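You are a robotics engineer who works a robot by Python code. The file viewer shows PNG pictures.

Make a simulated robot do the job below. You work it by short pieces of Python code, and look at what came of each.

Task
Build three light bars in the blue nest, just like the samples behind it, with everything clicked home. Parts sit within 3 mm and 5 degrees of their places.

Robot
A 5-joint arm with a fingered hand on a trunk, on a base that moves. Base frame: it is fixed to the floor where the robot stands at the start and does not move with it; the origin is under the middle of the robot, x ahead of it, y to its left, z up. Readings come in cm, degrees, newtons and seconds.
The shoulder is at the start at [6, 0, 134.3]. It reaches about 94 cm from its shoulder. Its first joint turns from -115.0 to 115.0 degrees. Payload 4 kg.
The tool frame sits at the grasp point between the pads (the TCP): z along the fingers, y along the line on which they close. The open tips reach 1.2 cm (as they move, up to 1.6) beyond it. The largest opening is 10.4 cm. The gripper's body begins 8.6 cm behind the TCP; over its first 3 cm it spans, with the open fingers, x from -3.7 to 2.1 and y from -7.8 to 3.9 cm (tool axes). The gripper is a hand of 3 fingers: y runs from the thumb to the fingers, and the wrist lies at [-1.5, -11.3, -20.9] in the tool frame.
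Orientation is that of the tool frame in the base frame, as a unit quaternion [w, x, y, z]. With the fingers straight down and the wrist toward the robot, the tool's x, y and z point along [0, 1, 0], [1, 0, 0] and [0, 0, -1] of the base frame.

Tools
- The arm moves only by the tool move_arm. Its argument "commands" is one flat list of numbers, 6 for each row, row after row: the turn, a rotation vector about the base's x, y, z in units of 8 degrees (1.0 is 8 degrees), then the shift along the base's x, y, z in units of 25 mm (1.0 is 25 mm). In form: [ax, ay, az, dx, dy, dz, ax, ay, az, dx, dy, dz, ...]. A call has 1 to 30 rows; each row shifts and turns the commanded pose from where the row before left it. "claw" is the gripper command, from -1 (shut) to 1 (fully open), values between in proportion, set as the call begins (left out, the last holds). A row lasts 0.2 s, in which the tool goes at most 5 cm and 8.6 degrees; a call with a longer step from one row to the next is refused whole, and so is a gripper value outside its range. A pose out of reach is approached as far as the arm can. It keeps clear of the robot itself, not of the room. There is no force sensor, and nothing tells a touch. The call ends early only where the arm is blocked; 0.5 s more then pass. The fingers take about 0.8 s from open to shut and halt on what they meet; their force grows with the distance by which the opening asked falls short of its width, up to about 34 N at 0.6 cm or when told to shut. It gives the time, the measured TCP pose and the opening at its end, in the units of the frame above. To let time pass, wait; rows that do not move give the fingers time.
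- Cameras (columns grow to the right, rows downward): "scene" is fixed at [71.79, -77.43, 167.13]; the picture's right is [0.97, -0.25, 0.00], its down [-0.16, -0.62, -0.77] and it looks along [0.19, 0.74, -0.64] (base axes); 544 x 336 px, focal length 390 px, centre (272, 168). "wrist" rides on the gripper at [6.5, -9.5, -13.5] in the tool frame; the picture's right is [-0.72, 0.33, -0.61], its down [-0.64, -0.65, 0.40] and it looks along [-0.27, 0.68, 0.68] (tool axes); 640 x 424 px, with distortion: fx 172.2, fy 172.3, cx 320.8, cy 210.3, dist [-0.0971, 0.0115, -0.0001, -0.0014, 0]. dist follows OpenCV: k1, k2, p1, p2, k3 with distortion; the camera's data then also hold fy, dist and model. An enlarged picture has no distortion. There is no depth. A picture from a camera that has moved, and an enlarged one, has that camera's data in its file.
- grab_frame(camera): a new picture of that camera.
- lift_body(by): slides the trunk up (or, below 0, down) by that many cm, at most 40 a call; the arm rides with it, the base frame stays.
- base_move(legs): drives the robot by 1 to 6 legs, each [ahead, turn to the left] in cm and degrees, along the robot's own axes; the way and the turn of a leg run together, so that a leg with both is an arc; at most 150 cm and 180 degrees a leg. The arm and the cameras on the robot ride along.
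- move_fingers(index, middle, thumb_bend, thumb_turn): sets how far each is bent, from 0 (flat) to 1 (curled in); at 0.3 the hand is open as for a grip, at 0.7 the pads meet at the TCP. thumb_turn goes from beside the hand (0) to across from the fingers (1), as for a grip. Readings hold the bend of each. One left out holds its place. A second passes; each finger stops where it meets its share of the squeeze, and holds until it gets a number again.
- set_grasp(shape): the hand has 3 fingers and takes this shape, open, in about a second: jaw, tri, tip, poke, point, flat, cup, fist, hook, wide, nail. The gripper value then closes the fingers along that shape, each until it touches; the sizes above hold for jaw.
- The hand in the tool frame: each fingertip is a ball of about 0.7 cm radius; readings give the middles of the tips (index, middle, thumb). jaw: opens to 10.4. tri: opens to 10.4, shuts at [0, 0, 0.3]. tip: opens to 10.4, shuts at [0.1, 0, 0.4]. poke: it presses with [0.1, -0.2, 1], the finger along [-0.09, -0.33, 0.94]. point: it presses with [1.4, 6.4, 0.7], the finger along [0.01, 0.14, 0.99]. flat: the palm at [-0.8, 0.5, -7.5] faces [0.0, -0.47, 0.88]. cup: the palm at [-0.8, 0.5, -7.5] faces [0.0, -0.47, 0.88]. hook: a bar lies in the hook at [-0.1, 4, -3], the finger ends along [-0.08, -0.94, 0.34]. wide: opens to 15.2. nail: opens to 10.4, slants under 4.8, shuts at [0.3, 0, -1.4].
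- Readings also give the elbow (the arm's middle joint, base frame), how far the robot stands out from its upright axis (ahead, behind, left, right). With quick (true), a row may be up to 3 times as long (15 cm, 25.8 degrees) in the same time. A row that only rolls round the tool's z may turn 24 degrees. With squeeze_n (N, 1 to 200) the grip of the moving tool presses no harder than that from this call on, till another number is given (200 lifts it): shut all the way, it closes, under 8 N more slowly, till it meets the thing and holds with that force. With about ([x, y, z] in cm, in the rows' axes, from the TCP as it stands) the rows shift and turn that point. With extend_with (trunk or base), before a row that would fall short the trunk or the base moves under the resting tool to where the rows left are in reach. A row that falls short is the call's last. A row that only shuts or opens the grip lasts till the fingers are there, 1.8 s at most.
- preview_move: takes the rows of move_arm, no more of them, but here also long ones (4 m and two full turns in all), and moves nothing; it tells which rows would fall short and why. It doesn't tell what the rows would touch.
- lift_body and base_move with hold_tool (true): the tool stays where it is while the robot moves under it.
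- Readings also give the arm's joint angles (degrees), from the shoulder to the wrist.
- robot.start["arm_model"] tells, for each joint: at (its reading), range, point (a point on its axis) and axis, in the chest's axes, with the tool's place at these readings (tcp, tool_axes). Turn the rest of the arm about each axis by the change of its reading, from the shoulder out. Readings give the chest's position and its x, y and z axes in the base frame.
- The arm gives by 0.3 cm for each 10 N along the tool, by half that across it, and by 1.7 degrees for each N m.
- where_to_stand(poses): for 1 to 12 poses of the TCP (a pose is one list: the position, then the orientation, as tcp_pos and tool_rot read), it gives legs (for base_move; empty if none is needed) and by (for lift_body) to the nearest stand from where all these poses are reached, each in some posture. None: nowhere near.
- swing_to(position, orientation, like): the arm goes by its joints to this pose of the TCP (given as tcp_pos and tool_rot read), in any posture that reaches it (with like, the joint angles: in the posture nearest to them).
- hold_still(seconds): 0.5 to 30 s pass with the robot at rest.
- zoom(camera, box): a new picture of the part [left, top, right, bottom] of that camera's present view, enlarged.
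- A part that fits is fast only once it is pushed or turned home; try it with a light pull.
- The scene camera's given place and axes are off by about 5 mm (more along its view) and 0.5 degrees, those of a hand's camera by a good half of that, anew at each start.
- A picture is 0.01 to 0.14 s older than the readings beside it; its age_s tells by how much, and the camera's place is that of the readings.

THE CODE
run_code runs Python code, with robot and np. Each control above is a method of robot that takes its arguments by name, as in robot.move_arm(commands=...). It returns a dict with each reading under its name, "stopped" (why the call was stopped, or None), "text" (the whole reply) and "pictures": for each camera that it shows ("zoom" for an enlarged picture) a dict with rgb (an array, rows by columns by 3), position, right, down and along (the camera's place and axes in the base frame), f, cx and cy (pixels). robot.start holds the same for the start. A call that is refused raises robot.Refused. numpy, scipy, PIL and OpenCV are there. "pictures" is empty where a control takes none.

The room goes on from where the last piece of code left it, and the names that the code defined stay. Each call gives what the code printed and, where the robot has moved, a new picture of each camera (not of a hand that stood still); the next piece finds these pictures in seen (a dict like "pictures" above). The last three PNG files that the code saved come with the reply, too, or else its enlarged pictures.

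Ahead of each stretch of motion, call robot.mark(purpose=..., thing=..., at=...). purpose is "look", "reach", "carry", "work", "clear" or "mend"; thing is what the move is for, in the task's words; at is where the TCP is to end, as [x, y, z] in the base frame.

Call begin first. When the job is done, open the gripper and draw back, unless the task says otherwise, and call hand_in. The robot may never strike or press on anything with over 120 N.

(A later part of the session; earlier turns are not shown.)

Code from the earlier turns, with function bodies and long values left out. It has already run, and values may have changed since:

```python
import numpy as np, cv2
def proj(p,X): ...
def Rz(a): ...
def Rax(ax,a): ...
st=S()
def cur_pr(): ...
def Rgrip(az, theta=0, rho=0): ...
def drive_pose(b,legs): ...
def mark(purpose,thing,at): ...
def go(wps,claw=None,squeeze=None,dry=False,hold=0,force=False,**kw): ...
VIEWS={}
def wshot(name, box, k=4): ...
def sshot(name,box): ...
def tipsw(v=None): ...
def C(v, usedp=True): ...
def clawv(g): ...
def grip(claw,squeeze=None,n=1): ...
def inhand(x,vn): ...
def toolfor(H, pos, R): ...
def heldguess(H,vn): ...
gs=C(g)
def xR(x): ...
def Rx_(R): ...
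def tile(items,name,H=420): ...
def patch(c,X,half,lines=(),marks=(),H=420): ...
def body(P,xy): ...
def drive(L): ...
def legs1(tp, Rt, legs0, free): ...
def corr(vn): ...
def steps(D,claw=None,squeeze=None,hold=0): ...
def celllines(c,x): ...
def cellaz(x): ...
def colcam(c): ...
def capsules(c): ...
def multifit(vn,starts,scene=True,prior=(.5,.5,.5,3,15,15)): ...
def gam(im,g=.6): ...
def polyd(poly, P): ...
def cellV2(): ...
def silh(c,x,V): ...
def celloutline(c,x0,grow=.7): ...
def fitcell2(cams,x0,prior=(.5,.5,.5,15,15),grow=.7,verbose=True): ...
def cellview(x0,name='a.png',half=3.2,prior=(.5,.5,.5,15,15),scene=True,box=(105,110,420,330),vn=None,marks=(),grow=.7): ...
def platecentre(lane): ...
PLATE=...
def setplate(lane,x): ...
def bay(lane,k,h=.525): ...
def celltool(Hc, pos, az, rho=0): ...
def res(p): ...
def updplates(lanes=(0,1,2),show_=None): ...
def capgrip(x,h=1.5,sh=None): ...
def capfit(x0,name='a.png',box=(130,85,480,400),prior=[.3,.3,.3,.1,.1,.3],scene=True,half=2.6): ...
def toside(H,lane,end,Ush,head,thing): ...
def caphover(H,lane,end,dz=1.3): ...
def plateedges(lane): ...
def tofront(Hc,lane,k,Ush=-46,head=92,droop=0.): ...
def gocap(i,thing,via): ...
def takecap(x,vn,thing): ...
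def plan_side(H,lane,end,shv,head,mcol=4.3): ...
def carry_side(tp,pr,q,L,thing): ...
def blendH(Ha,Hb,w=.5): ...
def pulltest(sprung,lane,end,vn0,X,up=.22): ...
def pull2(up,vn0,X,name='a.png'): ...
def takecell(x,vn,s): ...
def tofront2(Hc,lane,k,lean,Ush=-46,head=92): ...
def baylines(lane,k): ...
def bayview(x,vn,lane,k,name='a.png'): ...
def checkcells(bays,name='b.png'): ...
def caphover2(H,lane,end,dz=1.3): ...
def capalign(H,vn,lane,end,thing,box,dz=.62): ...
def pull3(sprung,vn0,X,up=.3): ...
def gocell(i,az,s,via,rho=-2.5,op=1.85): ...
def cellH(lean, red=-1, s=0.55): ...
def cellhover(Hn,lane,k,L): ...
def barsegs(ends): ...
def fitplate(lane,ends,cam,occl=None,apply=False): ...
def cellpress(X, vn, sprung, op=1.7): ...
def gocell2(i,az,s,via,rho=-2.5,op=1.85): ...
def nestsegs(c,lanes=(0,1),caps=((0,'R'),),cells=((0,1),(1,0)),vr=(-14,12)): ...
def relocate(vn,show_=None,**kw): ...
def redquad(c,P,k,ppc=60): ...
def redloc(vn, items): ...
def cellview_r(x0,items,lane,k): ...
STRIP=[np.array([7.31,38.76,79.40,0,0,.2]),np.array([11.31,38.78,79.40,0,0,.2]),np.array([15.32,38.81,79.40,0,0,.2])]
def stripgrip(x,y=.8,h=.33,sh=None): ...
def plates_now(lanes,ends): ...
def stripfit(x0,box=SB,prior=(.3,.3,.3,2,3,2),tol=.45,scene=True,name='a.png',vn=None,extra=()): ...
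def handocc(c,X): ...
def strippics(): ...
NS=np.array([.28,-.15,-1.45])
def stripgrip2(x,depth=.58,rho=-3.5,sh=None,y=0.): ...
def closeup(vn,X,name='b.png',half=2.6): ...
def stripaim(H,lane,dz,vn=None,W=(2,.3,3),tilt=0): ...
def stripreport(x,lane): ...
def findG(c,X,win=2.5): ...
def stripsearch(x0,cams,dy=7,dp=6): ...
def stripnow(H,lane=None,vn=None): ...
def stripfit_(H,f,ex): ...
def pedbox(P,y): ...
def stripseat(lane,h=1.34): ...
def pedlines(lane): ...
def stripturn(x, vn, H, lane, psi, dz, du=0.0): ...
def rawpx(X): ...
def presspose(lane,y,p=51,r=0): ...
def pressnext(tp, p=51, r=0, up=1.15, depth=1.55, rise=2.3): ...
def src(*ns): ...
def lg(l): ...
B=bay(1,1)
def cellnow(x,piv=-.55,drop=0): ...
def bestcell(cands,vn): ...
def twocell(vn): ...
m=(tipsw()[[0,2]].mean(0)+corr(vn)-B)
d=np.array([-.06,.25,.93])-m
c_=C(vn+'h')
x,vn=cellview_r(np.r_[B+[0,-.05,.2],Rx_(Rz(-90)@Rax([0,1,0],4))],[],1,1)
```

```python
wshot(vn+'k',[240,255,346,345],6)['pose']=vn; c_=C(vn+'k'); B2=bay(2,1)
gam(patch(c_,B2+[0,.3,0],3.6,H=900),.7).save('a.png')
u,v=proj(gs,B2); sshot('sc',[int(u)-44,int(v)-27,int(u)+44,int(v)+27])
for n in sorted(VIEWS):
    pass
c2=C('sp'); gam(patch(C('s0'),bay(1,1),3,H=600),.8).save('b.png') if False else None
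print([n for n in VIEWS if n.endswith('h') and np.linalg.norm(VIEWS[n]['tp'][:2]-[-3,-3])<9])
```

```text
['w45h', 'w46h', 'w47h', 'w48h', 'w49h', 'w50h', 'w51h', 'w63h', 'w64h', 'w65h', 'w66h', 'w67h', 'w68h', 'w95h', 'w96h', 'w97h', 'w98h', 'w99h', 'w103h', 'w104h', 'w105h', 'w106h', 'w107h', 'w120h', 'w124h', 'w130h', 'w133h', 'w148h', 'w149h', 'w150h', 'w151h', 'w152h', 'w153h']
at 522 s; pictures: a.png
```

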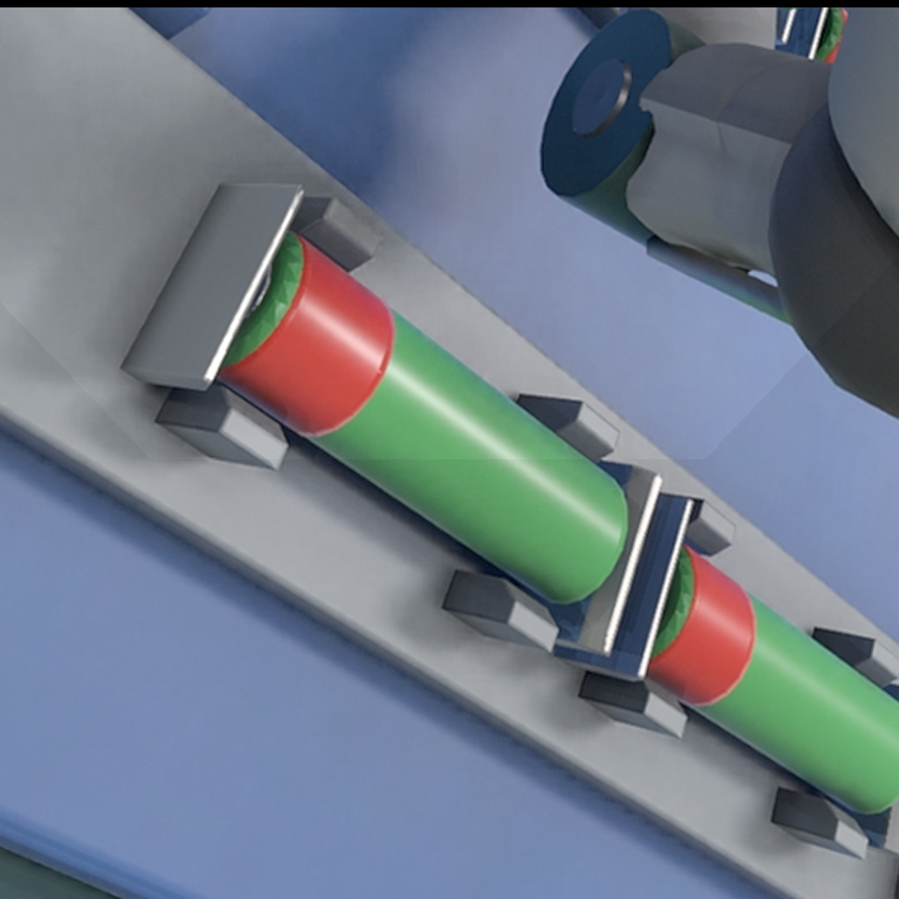

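```python
mark('mend','cell',st.p+[0,-.55,.7])
Hc=inhand(x,vn)
steps([(0,.03,.35),(0,.02,.5),(-.03,-.1,.5),(-.02,-.45,0),(0,-.05,-.15)],hold=1)
x,vn=cellview_r(lambda v: heldguess(Hc,v),[],1,1)
for s in(-1,1): print(x[:3]+s*2.2*xR(x)[:,0]-B)
```

```text
steps: tcp [-0.641 -5.521 80.31 ] moved [-0.072 -0.516  0.96 ] asked [-0.05 -0.55  1.2 ] gap 0.47 None t 523.1
locate w154 2 pts dp [ 0.142  0.029  0.083  0.119 -0.027 -0.032] sd [0.025 0.023 0.021] rms 0.24
cellfit [ -0.479  -6.144  81.415 -89.875 -17.733] [272, 69] inl 0.77
tips z [81.552 81.899] mid-cell (cell axes) [-0.073  0.014  0.302] in hand [ 0.315 -0.186 -1.127] [ 0.999 -0.045  0.012] gap 0.47
x-B [ 0.073 -0.385  1.359] (np.float64(-89.8753932779359), np.float64(-17.73349158656917))
[0.068 1.71  2.029]
[ 0.078 -2.481  0.689]
at 523 s; pictures: scene, wrist, a.png
```

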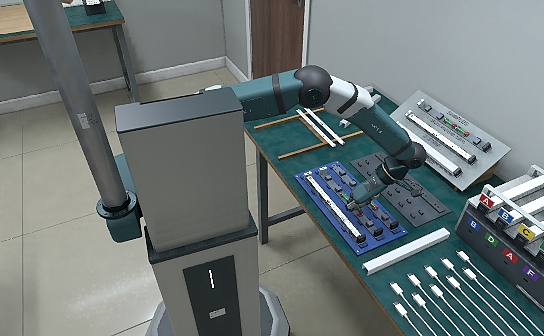

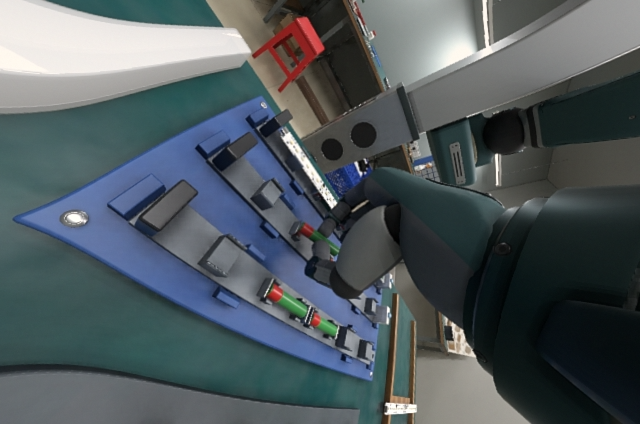

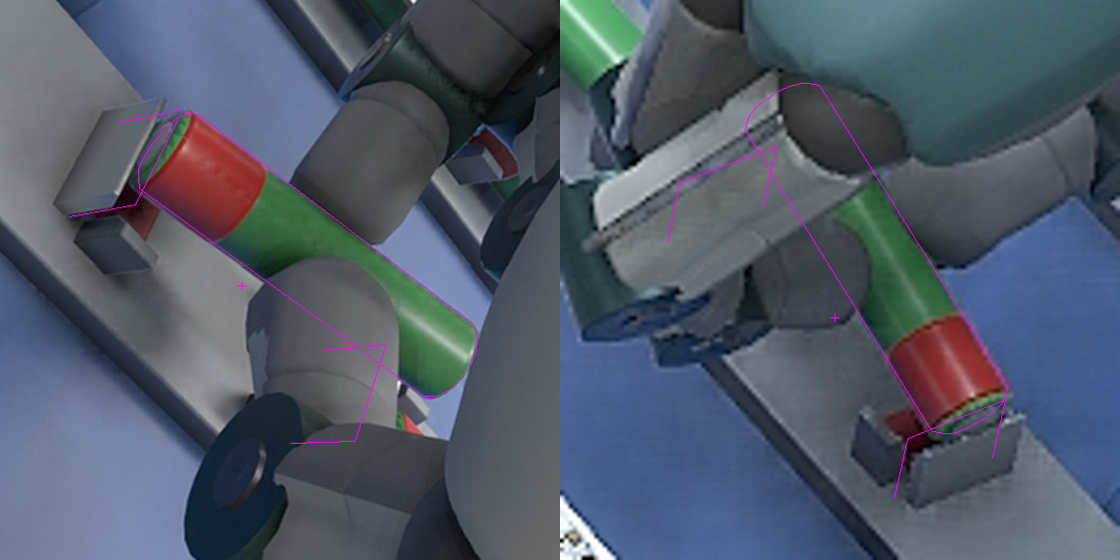

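```python
import io,contextlib
for n in ['w45','w46','w47','w48','w49','w50','w51','w63','w64','w65','w66','w67','w68','w95','w96','w97','w98','w99','w103','w104','w105','w106','w107']:
    c=C(n+'h'); m=tipsw(c)[[0,2]].mean(0)
    l,k=min([(l,k) for l in range(3) for k in range(2)],key=lambda lk:np.linalg.norm((bay(*lk)-m)[:2])); Bb=bay(l,k)
    cams=[c]+([C('s'+n)] if 's'+n in VIEWS else [])
    try:
        xx=fitcell2(cams,np.r_[Bb[:2],max(Bb[2],min(m[2]-.45,Bb[2]+3)) if c['tips'][0,1]-c['tips'][2,1]>1.7 else Bb[2],Rx_(Rz(-90))],prior=(.3,.5,.5,6,12),verbose=False)
        print(n,(l,k),'cell',(xx[:3]-Bb).round(2),'el %.1f'%cellaz(xx)[1],'tips',(m-Bb).round(2),'lean %.1f'%np.degrees(np.arcsin(c['tR'][2,0])),'sep %.2f'%(c['tips'][0,1]-c['tips'][2,1]))
    except Exception as e: print(n,e)
```

```text
w45 (2, 0) cell [0.1  0.01 1.67] el 10.2 tips [-0.02 -0.33  2.23] lean -5.3 sep 1.95
w46 (2, 0) cell [ 0.18 -0.16  0.76] el 10.0 tips [ 0.05 -0.49  1.34] lean -5.4 sep 1.95
w47 (2, 0) cell [ 0.08 -0.03  0.39] el 1.5 tips [ 0.08 -0.48  0.69] lean -5.3 sep 1.81
w48 (2, 0) cell [ 0.1  -0.03  0.  ] el 1.4 tips [ 0.08 -0.49  0.26] lean -5.3 sep 1.78
w49 (2, 0) cell [-0.07 -0.06  0.21] el 4.1 tips [ 0.12 -0.14  1.31] lean -5.2 sep 1.26
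w50 (2, 0) cell [0.   0.   1.52] el -0.0 tips [ 0.22 -0.04  1.97] lean -5.1 sep 2.31
w51 (2, 0) cell [-0.08  0.08  0.19] el -1.8 tips [0.1  0.19 1.24] lean -5.0 sep 0.99
w63 (1, 0) cell [0.15 0.07 1.49] el -4.4 tips [ 0.19 -0.39  1.94] lean -1.8 sep 1.94
w64 (1, 0) cell [-0.01 -0.14  0.89] el -2.8 tips [-0.03 -0.57  1.42] lean -1.9 sep 1.94
w65 (1, 0) cell [-0.07 -0.11  0.96] el -3.7 tips [-0.03 -0.57  1.42] lean -1.9 sep 1.94
w66 (1, 0) cell [-0.07 -0.08  0.38] el -7.3 tips [-0.1  -0.56  0.71] lean -2.0 sep 2.00
w67 (1, 0) cell [ 0.11 -0.11  0.01] el -1.4 tips [-0.06 -0.46  0.3 ] lean -1.8 sep 1.71
w68 (1, 0) cell [ 0.01 -0.1   0.02] el -3.8 tips [0.08 0.   1.12] lean -1.6 sep 0.95
w95 (0, 1) cell [ 0.07 -0.01  1.48] el 0.1 tips [ 0.03 -0.5   1.87] lean -17.6 sep 2.02
w96 (0, 1) cell [ 0.   -0.1   0.98] el 0.1 tips [-0.02 -0.61  1.35] lean -17.7 sep 2.02
w97 (0, 1) cell [ 0.03 -0.11  0.41] el -5.4 tips [ 0.02 -0.57  0.58] lean -17.7 sep 1.98
w98 (0, 1) cell [ 0.04 -0.05  0.05] el -0.4 tips [ 0.04 -0.53  0.24] lean -17.7 sep 1.93
w99 (0, 1) cell [-0.24 -0.18  0.38] el 4.6 tips [0.43 0.22 1.12] lean -17.3 sep 0.88
w103 (0, 0) cell [-0.05 -0.09  1.58] el -8.6 tips [-0.06  0.44  2.1 ] lean -9.4 sep 2.09
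w104 (0, 0) cell [-0.   -0.09  1.23] el -8.4 tips [-0.04  0.45  1.72] lean -9.3 sep 2.09
w105 (0, 0) cell [-0.01 -0.09  0.41] el -2.9 tips [-0.04  0.45  0.87] lean -9.4 sep 2.03
w106 (0, 0) cell [-0.    0.01  0.08] el 0.3 tips [-0.01  0.52  0.38] lean -9.3 sep 2.03
w107 (0, 0) cell [0.01 0.2  0.02] el 0.8 tips [-0.   -0.17  1.15] lean -9.2 sep 0.88
at 523 s; pictures: none, as the robot has not moved
```

```python
mark('work','cell',st.p+[0,.3,-1.2])
steps([(-.02,.14,-.3),(-.02,.1,-.35),(0,.02,-.3),(0,0,-.15)],hold=1)
x,vn=cellview_r(np.r_[B+[0,-.08,.38],Rx_(Rz(-90)@Rax([0,1,0],9))],[],1,1); twocell(vn); print(tipsw(C(vn))-B)
for s in(-1,1): print(x[:3]+s*2.2*xR(x)[:,0]-B)
```

```text
steps: tcp [-0.508 -5.16  79.29 ] moved [ 0.133  0.361 -1.02 ] asked [-0.04  0.26 -1.1 ] gap 0.5 None t 524.3
locate w155 3 pts dp [ 0.122  0.159  0.095  0.012 -0.069  0.094] sd [0.024 0.023 0.019] rms 5.19
dropped ['n1']
locate w155 2 pts dp [0.123 0.164 0.096 0.048 0.007 0.077] sd [0.024 0.023 0.019] rms 0.2
cellfit [ -0.473  -5.744  80.469 -87.571  -7.625] [238, 84] inl 0.65
tips z [80.628 80.887] mid-cell (cell axes) [ 0.172 -0.015  0.314] in hand [ 0.17  -0.188 -1.177] [ 0.984 -0.083 -0.159] gap 0.5
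x-B [0.079 0.015 0.412] (np.float64(-87.57133788131341), np.float64(-7.62472493221769))
[[-0.939 -0.2    0.571]
 [ 0.189 -0.42   5.216]
 [ 1.084 -0.197  0.83 ]]
[-0.014  2.193  0.704]
[ 0.171 -2.164  0.12 ]
at 524 s; pictures: scene, wrist, a.png
```

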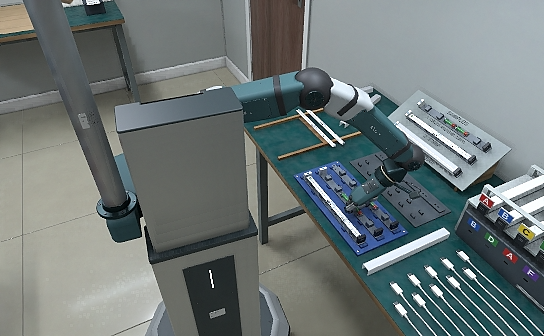

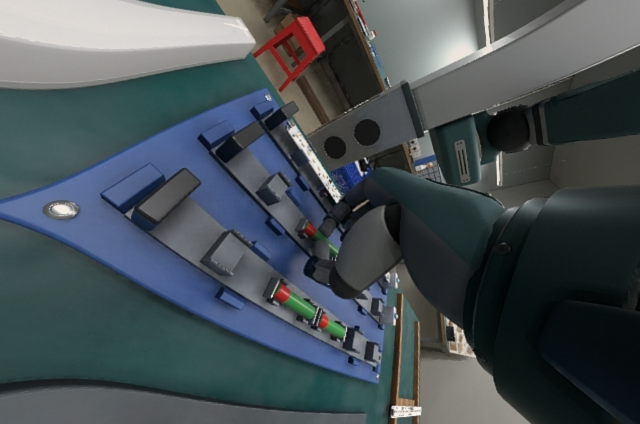

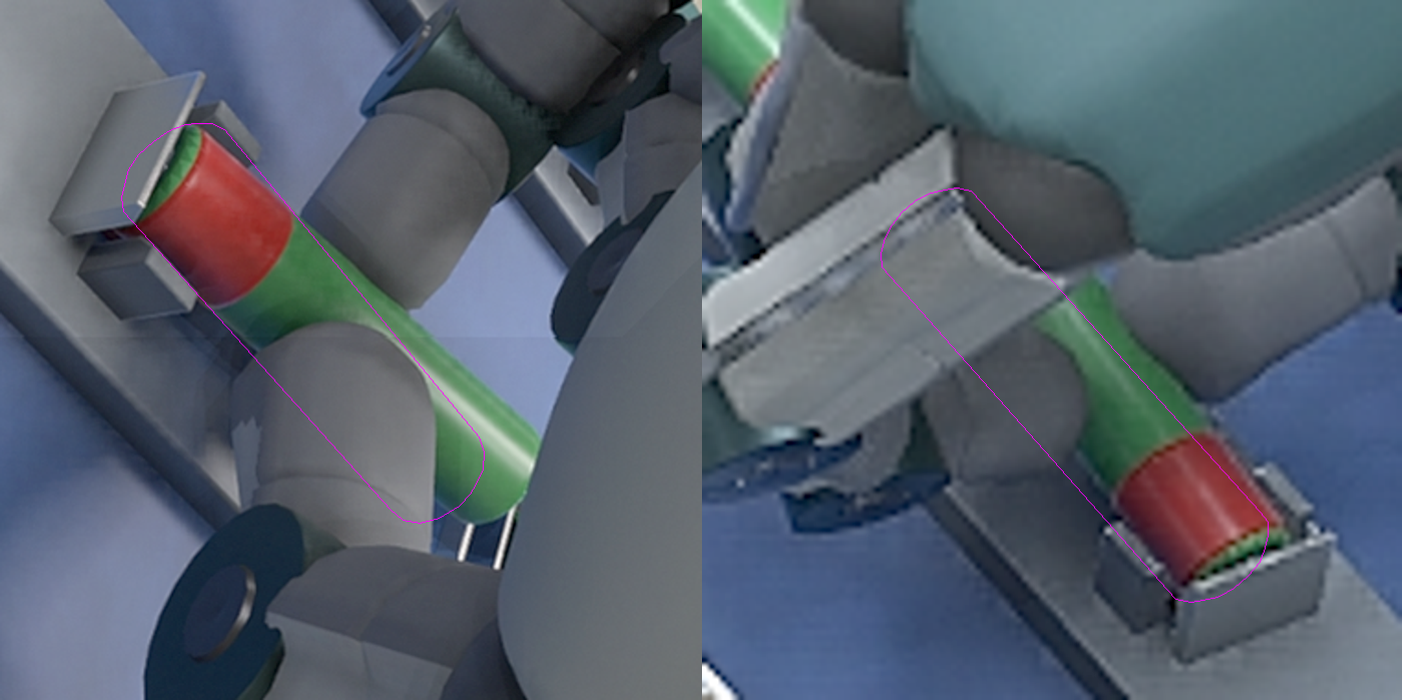

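```python
xw=fitcell2([C(vn+'h')],np.r_[B+[0.08,0.0,.45],Rx_(Rz(-89.8)@Rax([0,1,0],10))],prior=(.03,.3,.3,.5,8),grow=.5); print(xw[:3]-B,cellaz(xw))
z0=st.p[2]
steps([(0,-.1,0),(0,-.1,-.2),(0,0,-.25),(0,0,-.25),(0,0,-.25)],claw=-1,squeeze=25,hold=2)
x,vn=cellview_r(np.r_[B+[0.05,-.08,.2],Rx_(Rz(-90)@Rax([0,1,0],4))],[],1,1); twocell(vn); print(tipsw(C(vn))-B)
for s in(-1,1): print(x[:3]+s*2.2*xR(x)[:,0]-B)
```

```text
cellfit [ -0.481  -5.795  80.445 -89.612 -10.107] [239] inl 0.79
[ 0.071 -0.036  0.388] (np.float64(-89.6121312109745), np.float64(-10.107375604858044))
steps: tcp [-0.653 -5.325 79.   ] moved [-0.145 -0.165 -0.29 ] asked [ 0.   -0.2  -0.95] gap 0.51 None t 525.7
locate w156 1 pts dp [ 0.114  0.109  0.037 -0.009  0.061 -0.011] sd [0.031 0.058 0.035] rms 0.15
cellfit [ -0.544  -5.823  80.27  -86.676  -1.738] [249, 82] inl 0.69
tips z [80.272 80.565] mid-cell (cell axes) [ 0.238 -0.025  0.156] in hand [ 0.044 -0.13  -1.303] [ 0.961 -0.105 -0.257] gap 0.51
x-B [ 0.008 -0.064  0.213] (np.float64(-86.67630288950181), np.float64(-1.7375104964684425))
[[-0.957 -0.359  0.215]
 [ 0.166 -0.577  4.862]
 [ 0.951 -0.257  0.509]]
[-0.119  2.131  0.28 ]
[ 0.136 -2.259  0.147]
at 526 s; pictures: scene, wrist, a.png
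```

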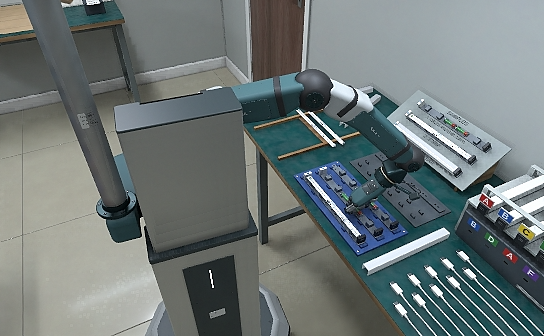

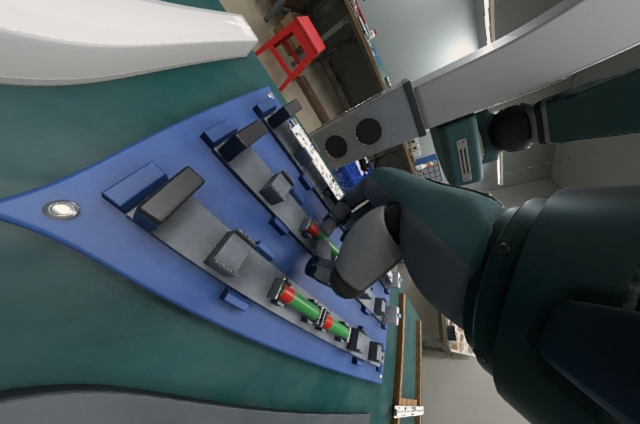

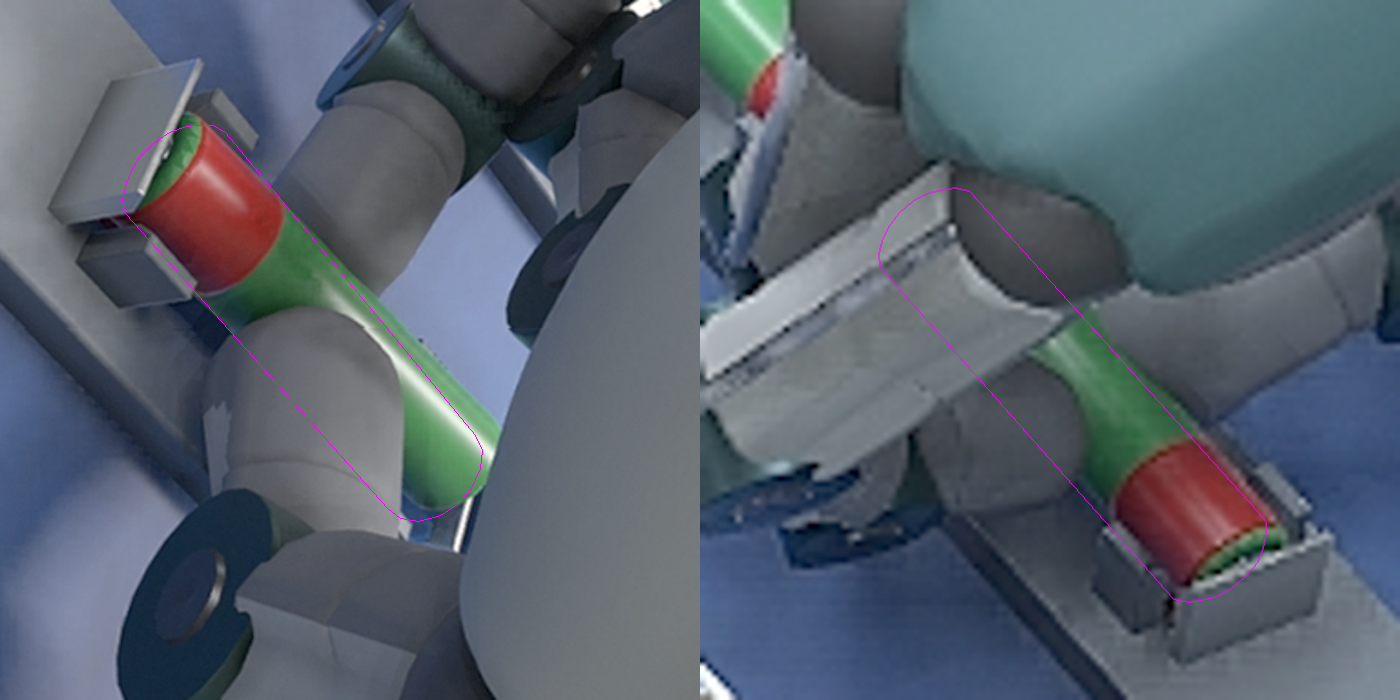

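```python
s=cellpress(B+[0.04,0.3,0],vn,.7)
x,vn=cellview_r(np.r_[B+[0.05,-.08,.08],Rx_(Rz(-90))],[],1,1); twocell(vn); print(tipsw(C(vn))-B)
```

```text
steps: tcp [-0.665 -5.537 79.08 ] moved [-0.012 -0.212  0.08 ] asked [0.  0.  0.7] gap 1.66 None t 527.0
steps: tcp [-0.458 -4.701 80.97 ] moved [0.207 0.836 1.89 ] asked [0.075 0.833 1.855] gap 1.7 None t 528.1
steps: tcp [-0.446 -4.693 80.97 ] moved [0.012 0.008 0.   ] asked [0 0 0] gap 0.01 None t 529.6
steps: tcp [-0.628 -4.637 79.98 ] moved [-0.182  0.057 -0.99 ] asked [-0.068 -0.006 -2.   ] gap 0.01 None t 531.2
sprung 1.1253914726937069
locate w157 2 pts dp [ 0.082  0.182  0.033  0.15  -0.069  0.058] sd [0.024 0.024 0.019] rms 0.31
cellfit [ -0.452  -5.794  80.102 -89.377  -0.965] [220, 82] inl 0.48
tips z [81.1   81.469] mid-cell (cell axes) [-0.369 -0.156  1.177] in hand [ 1.007 -0.215 -0.47 ] [ 0.962 -0.044 -0.271] gap 0.01
x-B [ 0.1   -0.035  0.045] (np.float64(-89.37681240058438), np.float64(-0.9651349353718889))
[[-0.519  0.184  1.044]
 [ 0.113  0.103  5.776]
 [ 0.4    0.441  1.412]]
at 531 s; pictures: scene, wrist, a.png
```

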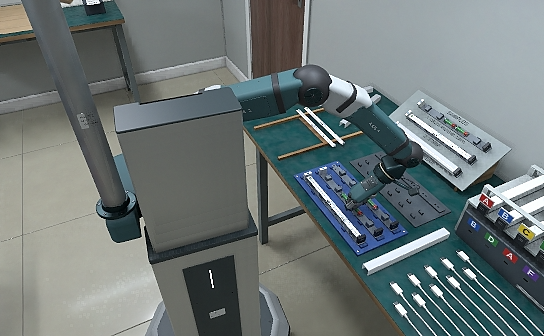

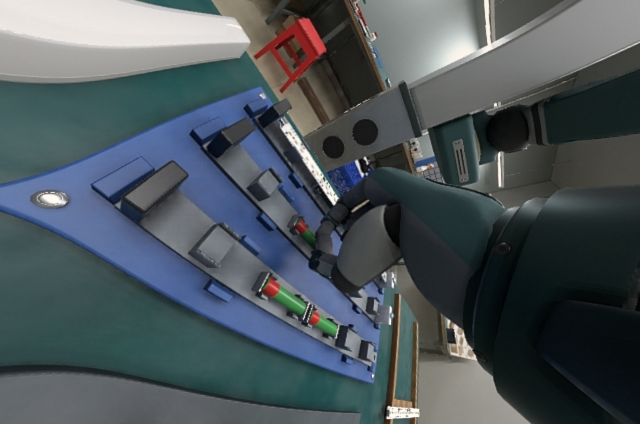

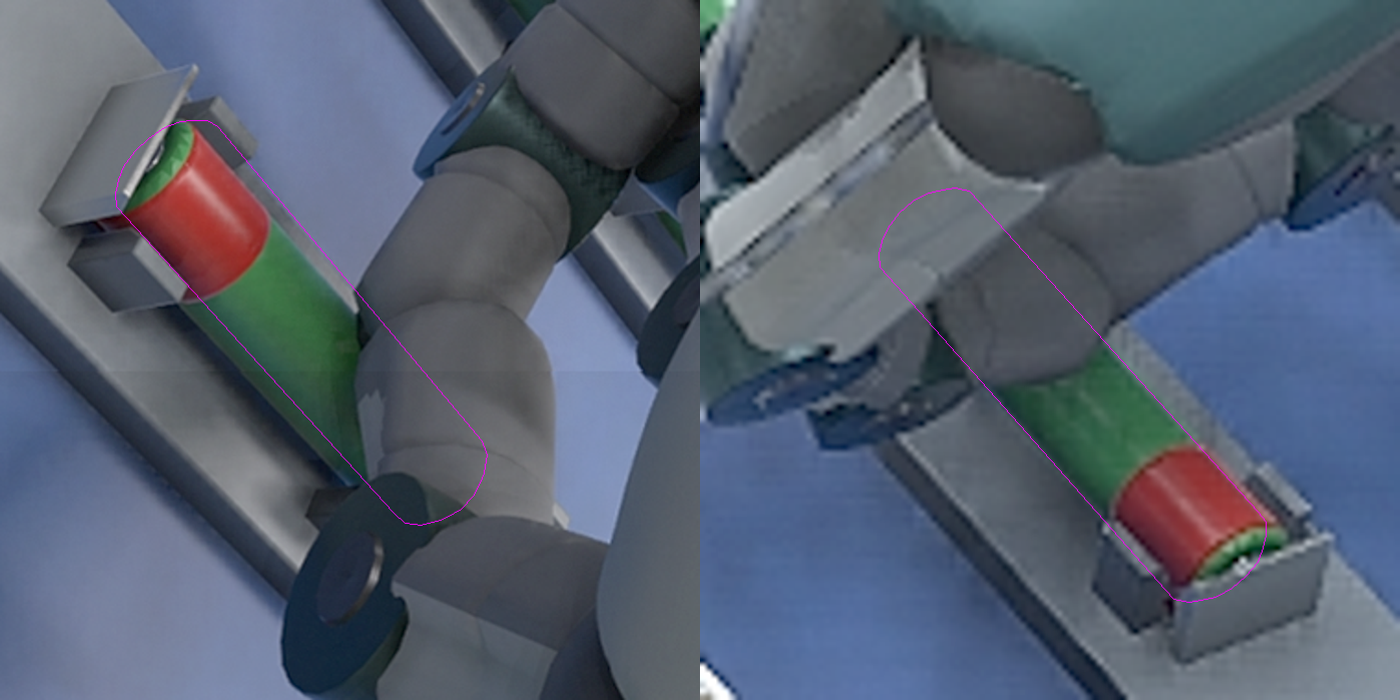

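```python
mark('clear','cell',st.p+[0,0,6])
steps([(0,0,.55),(0,0,.6)])
xs1=STRIP[1].copy(); xs1[0]+=.06; xs1[5]+=.26
shn=np.array([-43.2,37.2,st.sh[2]]); P=xs1[:3]+[0,0,.5]; R=Rgrip(xs1[5],0,-3.5); tp=P-R@NS
L=legs1(tp,R,[[23.5,0]],(0,0))
b=drive_pose(st.base,L); sh=np.r_[body(b[None],(6,0))[0]+(st.sh[:2]-body(st.base[None],(6,0))[0]),st.sh[2]]; off=sh-st.sh
tp,R,pr,th=stripgrip2(xs1,sh=sh); print(tp,pr,th)
p0,r0=cur_pr(); E=tp+[-1,0,8]-off
go([(st.p+[0,0,2.5],p0,r0,2),(st.p+[1,1,6.5],p0-5,r0-10),(np.array([3,1,87.3]),110,120),(np.array([6,9,87.3]),72,40),(E,*pr)],claw=clawv(2.5),squeeze=34,v=4.5,w=8.3,blend=2,acc=1.3)
checkcells([(1,0),(1,1),(2,1)])
mark('reach','LED strip',tp)
drive(L)
```

```text
steps: tcp [-0.554 -4.774 80.03 ] moved [ 0.075 -0.137  0.05 ] asked [0.   0.   1.15] gap 0.01 None t 532.1
legs [[22.86, 0.0]] base [-43.706  30.593  83.83 ] sh [-43.181  36.552 112.41 ] pr [49.499 -0.01 ] ik (array([ 83.374,  49.75 , 113.35 , -23.601,  -0.01 ]), np.float64(44.39022745465581)) margins [np.float64(17.1), np.float64(72.1), np.float64(7.0)]
[11.59  38.502 78.462] [49.499 -0.001] -0.005882867826433273
go 27 rows: tcp [ 8.008 15.779 86.57 ] err [-0.125  0.005  0.108] [ 0.017 -0.169  0.12 ] gap 2.5 stop None
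["joints allow a turn about the tool's z of: [0.0, 0.0]"]
(1, 0) [ 0.015 -0.033  0.149] [-90.256   2.687]
(1, 1) [ 0.02  -0.048  0.157] [-90.414   2.66 ]
(2, 1) [-0.017  0.048  0.077] [-89.664   1.271]
drive: base [-43.935  30.301  84.23 ] err [-0.189 -0.295  0.3  ] sh [-43.206  36.311 112.337] t 540.4 None []
at 540 s; pictures: scene, wrist, b.png
```

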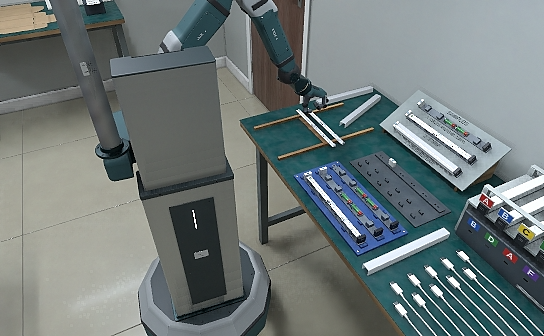

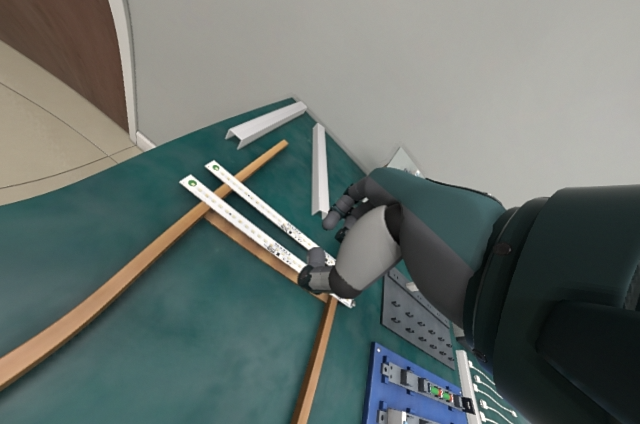

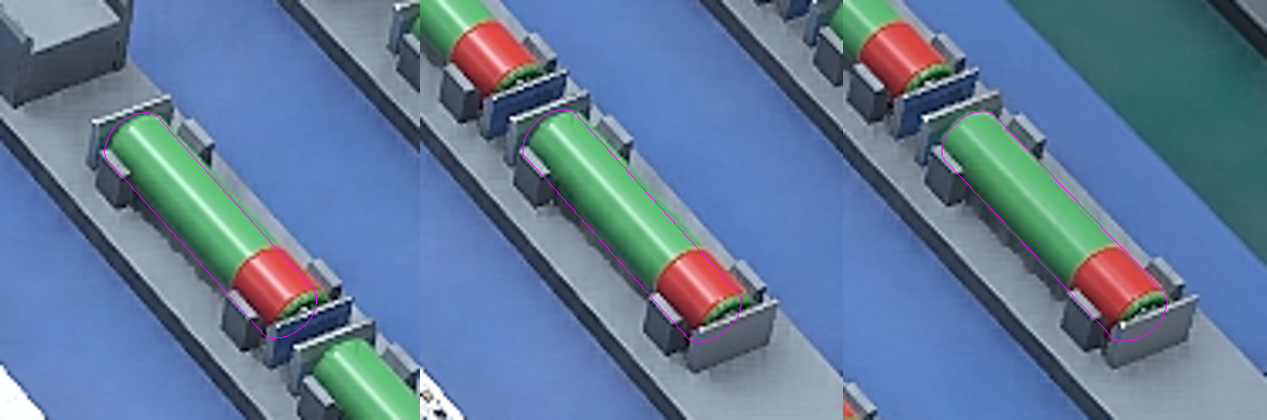

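```python
SKIP=['c0','n1','n2','g1','bS1A']
x,vn=stripfit(xs1,prior=(.3,.3,.02,.1,.1,1)); wshot(vn+'c',[215,85,345,225],6)['pose']=vn; vnA=vn; sshot('sA0',[300,80,400,145])
tp,R,pr,th=stripgrip2(x); print(tp,pr,th)
go([(tp+[-.2,0,4.5],*pr),(tp+[0,0,2.0],*pr,1.0)],v=2.5,blend=1.2,acc=1,hold=1)
x,vn=stripfit(x,prior=(.2,.2,.02,.1,.1,.6))
print(plates_now((1,),{1:'RL'}))
```

```text
locate w158 2 pts dp [0.006 0.107 0.039 0.049 0.054 0.073] sd [0.036 0.021 0.043] rms 0.18
marks ['wG', 'wA', 'wE', 'sG', 'sA', 'sB', 'sC2', 'sD'] rms 0.34
strip [11.46  38.783 79.397  0.023 -0.001  0.21 ]
tips in strip axes [[0.94, -0.32, 8.69], [-1.63, -1.35, 11.79], [-3.08, -0.43, 8.54]] gap 2.5
[11.68  38.514 78.457] [49.497  0.59 ] -0.39051648212796264
go 5 rows: tcp [11.628 38.5   80.42 ] err [-0.051 -0.014 -0.037] [-0.113 -0.114  0.201] gap 2.5 stop None
["joints allow a turn about the tool's z of: [0.0, 0.0]"]
locate w159 2 pts dp [ 0.053  0.004  0.019  0.022 -0.019  0.09 ] sd [0.034 0.015 0.033] rms 0.26
marks ['wG', 'wA', 'wB', 'wE', 'sG', 'sB', 'sC2', 'sD'] rms 0.71
strip [11.427 38.775 79.421  0.024  0.001  0.159]
tips in strip axes [[2.23, -0.01, 2.53], [-0.34, -1.05, 5.63], [-1.79, -0.12, 2.39]] gap 2.5
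1 [ 0.064 -0.084  0.     0.    -0.    -0.012]
{1: array([-0.509, -1.263, 79.532,  0.   , -0.   ,  0.246])}
at 542 s; pictures: scene, wrist, a.png
```

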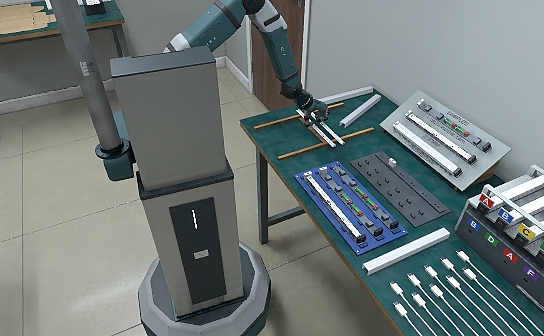

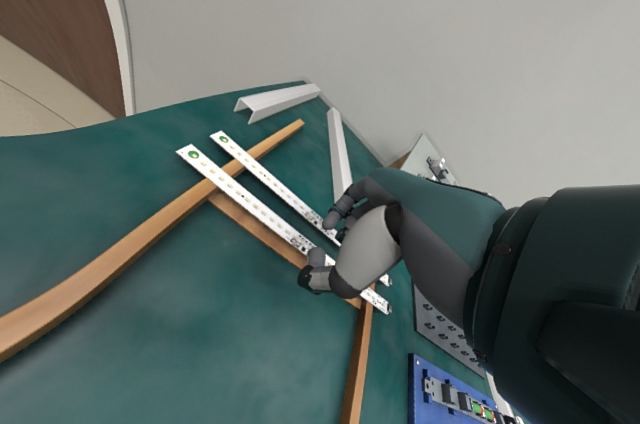

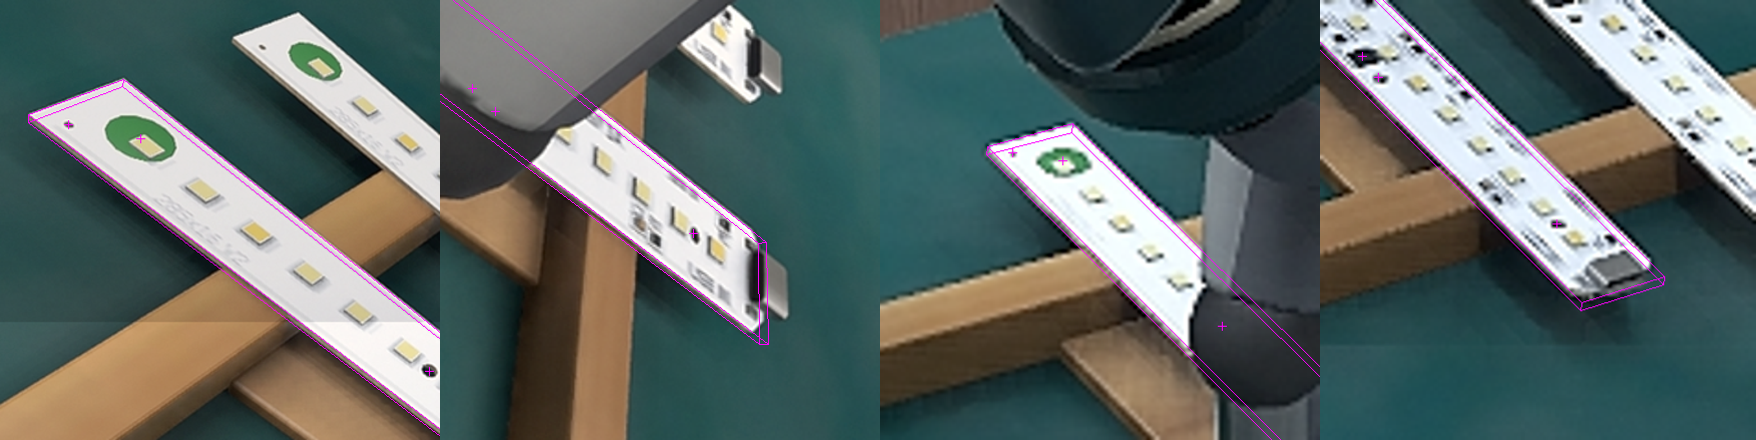

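```python
setplate(1,plates_now((1,),{1:'RL'})[1])
xs1=x.copy(); xs1[2]=79.40
tp,R,pr,th=stripgrip2(xs1); d=tp-C(vn)['tp']; print(d)
steps([(d[0]*.6,d[1]*.6,d[2]*.35),(d[0]*.4,d[1]*.4,d[2]*.3),(0,0,d[2]*.2),(0,0,d[2]*.15)],hold=1)
x,vn=stripfit(xs1,prior=(.1,.1,.02,.1,.1,.3),scene=False)
```

```text
1 [ 0.064 -0.084  0.     0.    -0.    -0.012]
[-0.025 -0.023 -1.965]
steps: tcp [11.646 38.435 78.34 ] moved [ 0.018 -0.065 -2.08 ] asked [-0.025 -0.023 -1.965] gap 2.5 None t 542.7
locate w160 2 pts dp [-0.033  0.072  0.052  0.023 -0.016  0.027] sd [0.033 0.014 0.03 ] rms 0.23
marks ['wG', 'wA', 'wB', 'wE'] rms 0.2
strip [11.454 38.782 79.403 -0.001  0.001  0.182]
tips in strip axes [[2.26, -0.01, 0.53], [-0.31, -1.06, 3.63], [-1.76, -0.12, 0.39]] gap 2.5
at 543 s; pictures: scene, wrist, a.png
```

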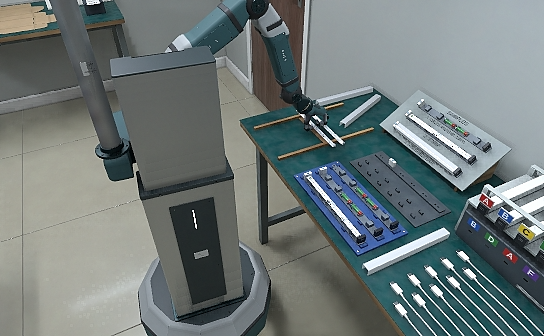

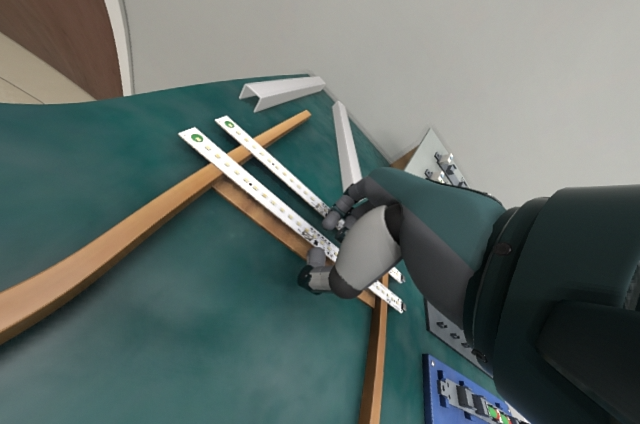

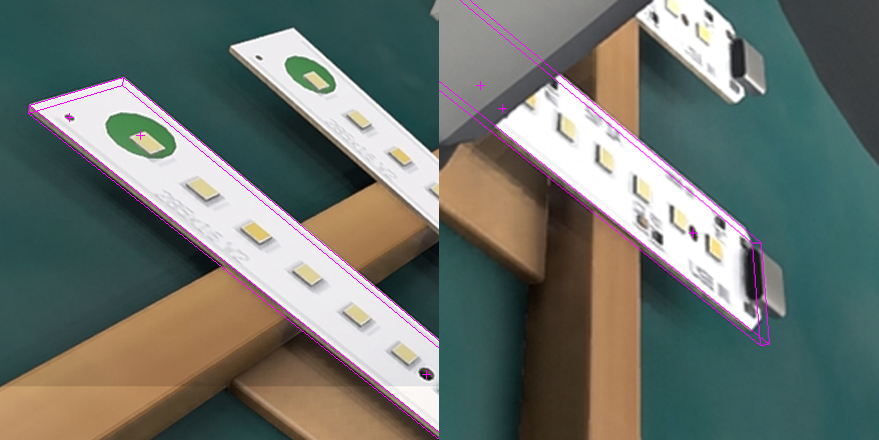

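```python
grip(-1,5)
c=C(vn); H=(c['tR'].T@(x[:3]-c['tp']),c['tR'].T@xR(x))
mark('carry','LED strip',st.p+[0,0,3])
steps([(0,0,.25),(0,0,.4),(0,0,.6),(0,0,.8),(0,0,.8)],hold=1)
x,vn,H=stripnow(H)
```

```text
grip: tcp [11.738 38.488 78.53 ] gap 1.15 tips [[0.47, 1.14, -1.43], [-0.73, -0.28, -5.25], [0.29, -1.51, -1.59]] None t 544.2
steps: tcp [11.552 38.423 81.28 ] moved [-0.186 -0.065  2.75 ] asked [0.   0.   2.85] gap 1.14 None t 545.6
locate w161 0 pts dp [-0.017  0.048  0.022  0.057  0.012  0.104] sd [0.06 0.06 0.06] rms None
search [-2.248  1.919  0.008  0.011 -0.006] G [327.403 174.902]
marks ['wG', 'wA', 'wB', 'wE', 'sB', 'sC2', 'sD'] rms 0.5
strip [11.388 38.686 82.172  1.837  2.045 -2.149]
tips in strip axes [[1.2, 0.22, 0.62], [-0.61, -0.96, 4.68], [-1.27, -0.06, 0.51]] gap 1.14
in hand [ 0.315 -0.121 -0.922] turned [2.036 1.806 2.405]
at 546 s; pictures: scene, wrist, a.png
```

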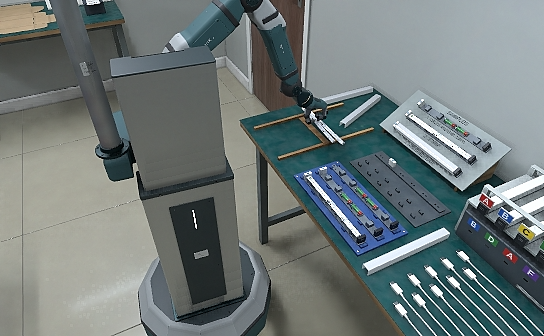

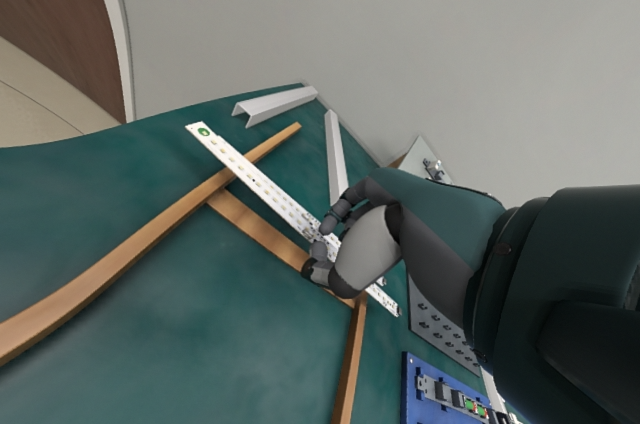

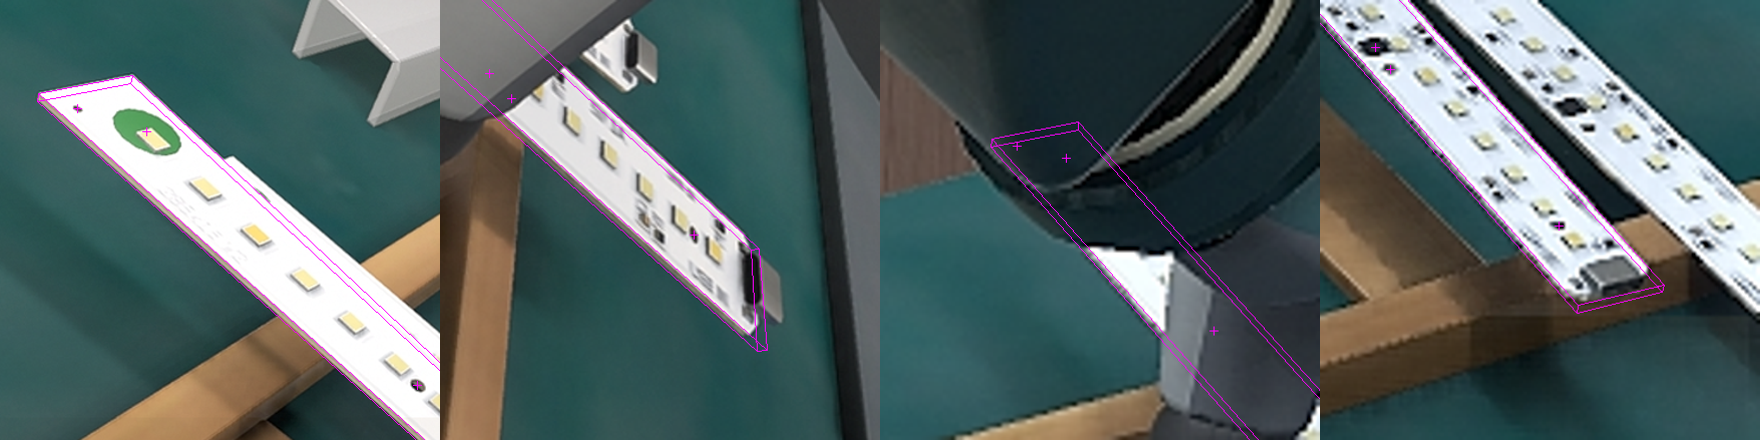

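```python
mark('carry','LED strip',stripseat(1)+[.2,-.2,-.9])
p0,r0=cur_pr()
go([(st.p+[-1,0,2.5],p0,r0),(np.array([3.7,st.p[1]-.2,85.2]),p0,r0)],claw=-1,squeeze=12,v=2.5,blend=2,acc=.7,hold=1)
x,vn,H=stripnow(H)
tp,Rt=toolfor(H,stripseat(1),Rz(PLATE[1][5])); L=legs1(tp,Rt,[[-39,0]],(0,0))
```

```text
go 6 rows: tcp [ 3.749 38.255 85.25 ] err [0.049 0.032 0.05 ] [-0.077  0.014  0.13 ] gap 0.88 stop None
["joints allow a turn about the tool's z of: [0.0, 0.0]"]
locate w162 5 pts dp [ 0.057 -0.037  0.029 -0.021  0.009  0.033] sd [0.022 0.025 0.019] rms 0.13
search [-0.524  1.274 -0.036 -0.077 -0.026] G [335.561 166.433]
marks ['wG', 'wA', 'wB', 'wE', 'sB', 'sC2', 'sD'] rms 0.65
strip [ 3.493 38.672 86.017  2.986  0.868 -2.997]
tips in strip axes [[1.25, 0.14, 0.55], [-0.38, -0.91, 5.06], [-1.38, -0.06, 0.6]] gap 0.88
in hand [ 0.332 -0.17  -0.825] turned [-1.107  0.962  0.952]
legs [[-39.74, 0.0]] base [-47.933  -9.247  84.23 ] sh [-47.211  -3.276 112.34 ] pr [48.442 -4.09 ] ik (array([ 83.725,  42.672, 129.815, -34.045,  -4.09 ]), np.float64(36.22571913556557)) margins [np.float64(17.3), np.float64(55.0), np.float64(7.3)]
at 547 s; pictures: scene, wrist, a.png
```

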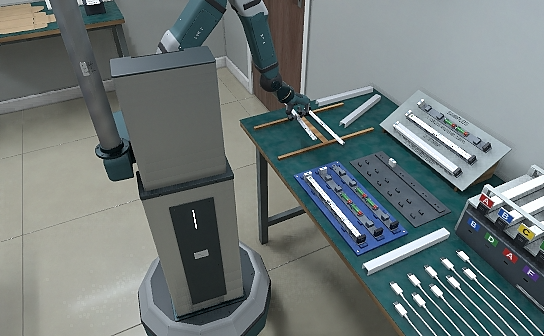

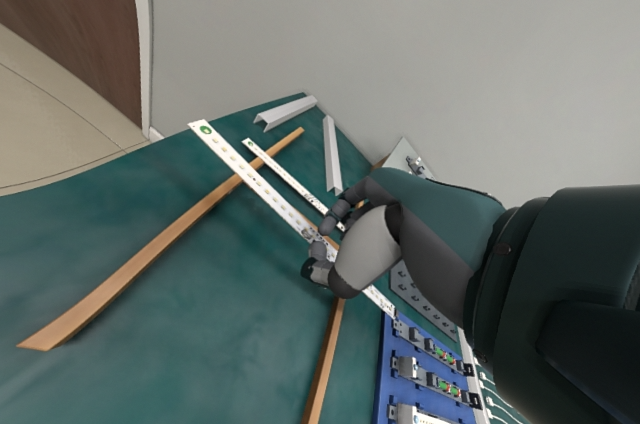

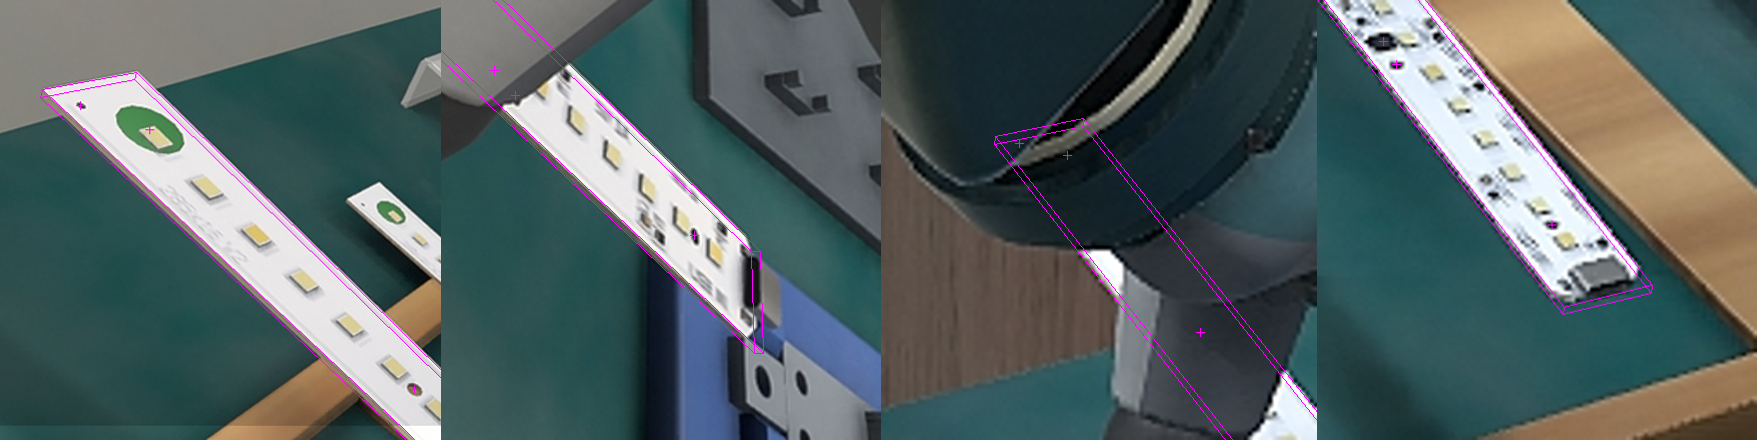

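```python
drive(L)
SKIP=['c0','c1','n2','g1','g2','bS1A','bS2A','bN0T','bN1T']
t,pr=stripaim(H,1,1.9,W=(2,.5,3))
go([(t+[0,0,1.8],*pr),(t,*pr,1.0)],v=1.8,w=3,blend=1,acc=.6,hold=1)
x,vn,H=stripnow(H,1)
```

```text
drive: base [-48.044  -9.147  84.13 ] err [-0.111  0.101 -0.1  ] sh [-47.387  -3.267 112.336] t 549.7 None []
aim [-0.232 -1.602 81.979] [48.442 -4.1  ] turn left [-0.002 -0.    -0.001]
go 4 rows: tcp [-0.377 -1.587 81.88 ] err [-0.145  0.016 -0.099] [ 0.151 -0.245 -0.206] gap 0.88 stop None
["joints allow a turn about the tool's z of: [0.0, 0.0]"]
locate w163 3 pts dp [ 0.103 -0.096  0.031  0.05   0.008 -0.043] sd [0.048 0.03  0.044] rms 0.18
search [ 0.005  0.134  0.015  0.008 -0.012] G [337.515 165.514]
marks ['wG', 'wA', 'wB', 'wE', 'sB', 'sC2', 'sD'] rms 0.32
strip [-0.6   -1.239 82.752  0.253 -0.712 -0.177]
tips in strip axes [[1.26, 0.14, 0.55], [-0.34, -0.9, 5.07], [-1.37, -0.06, 0.61]] gap 0.88
in hand [ 0.33  -0.175 -0.823] turned [-0.42   0.054  0.187]
  y 11.5 [-0.03  0.01  1.93]  y 0 [-0.11  0.01  1.88]  y -11 [-0.19  0.01  1.83]  yaw,pitch,roll [-0.42  0.25 -0.71]
at 551 s; pictures: scene, wrist, a.png
```

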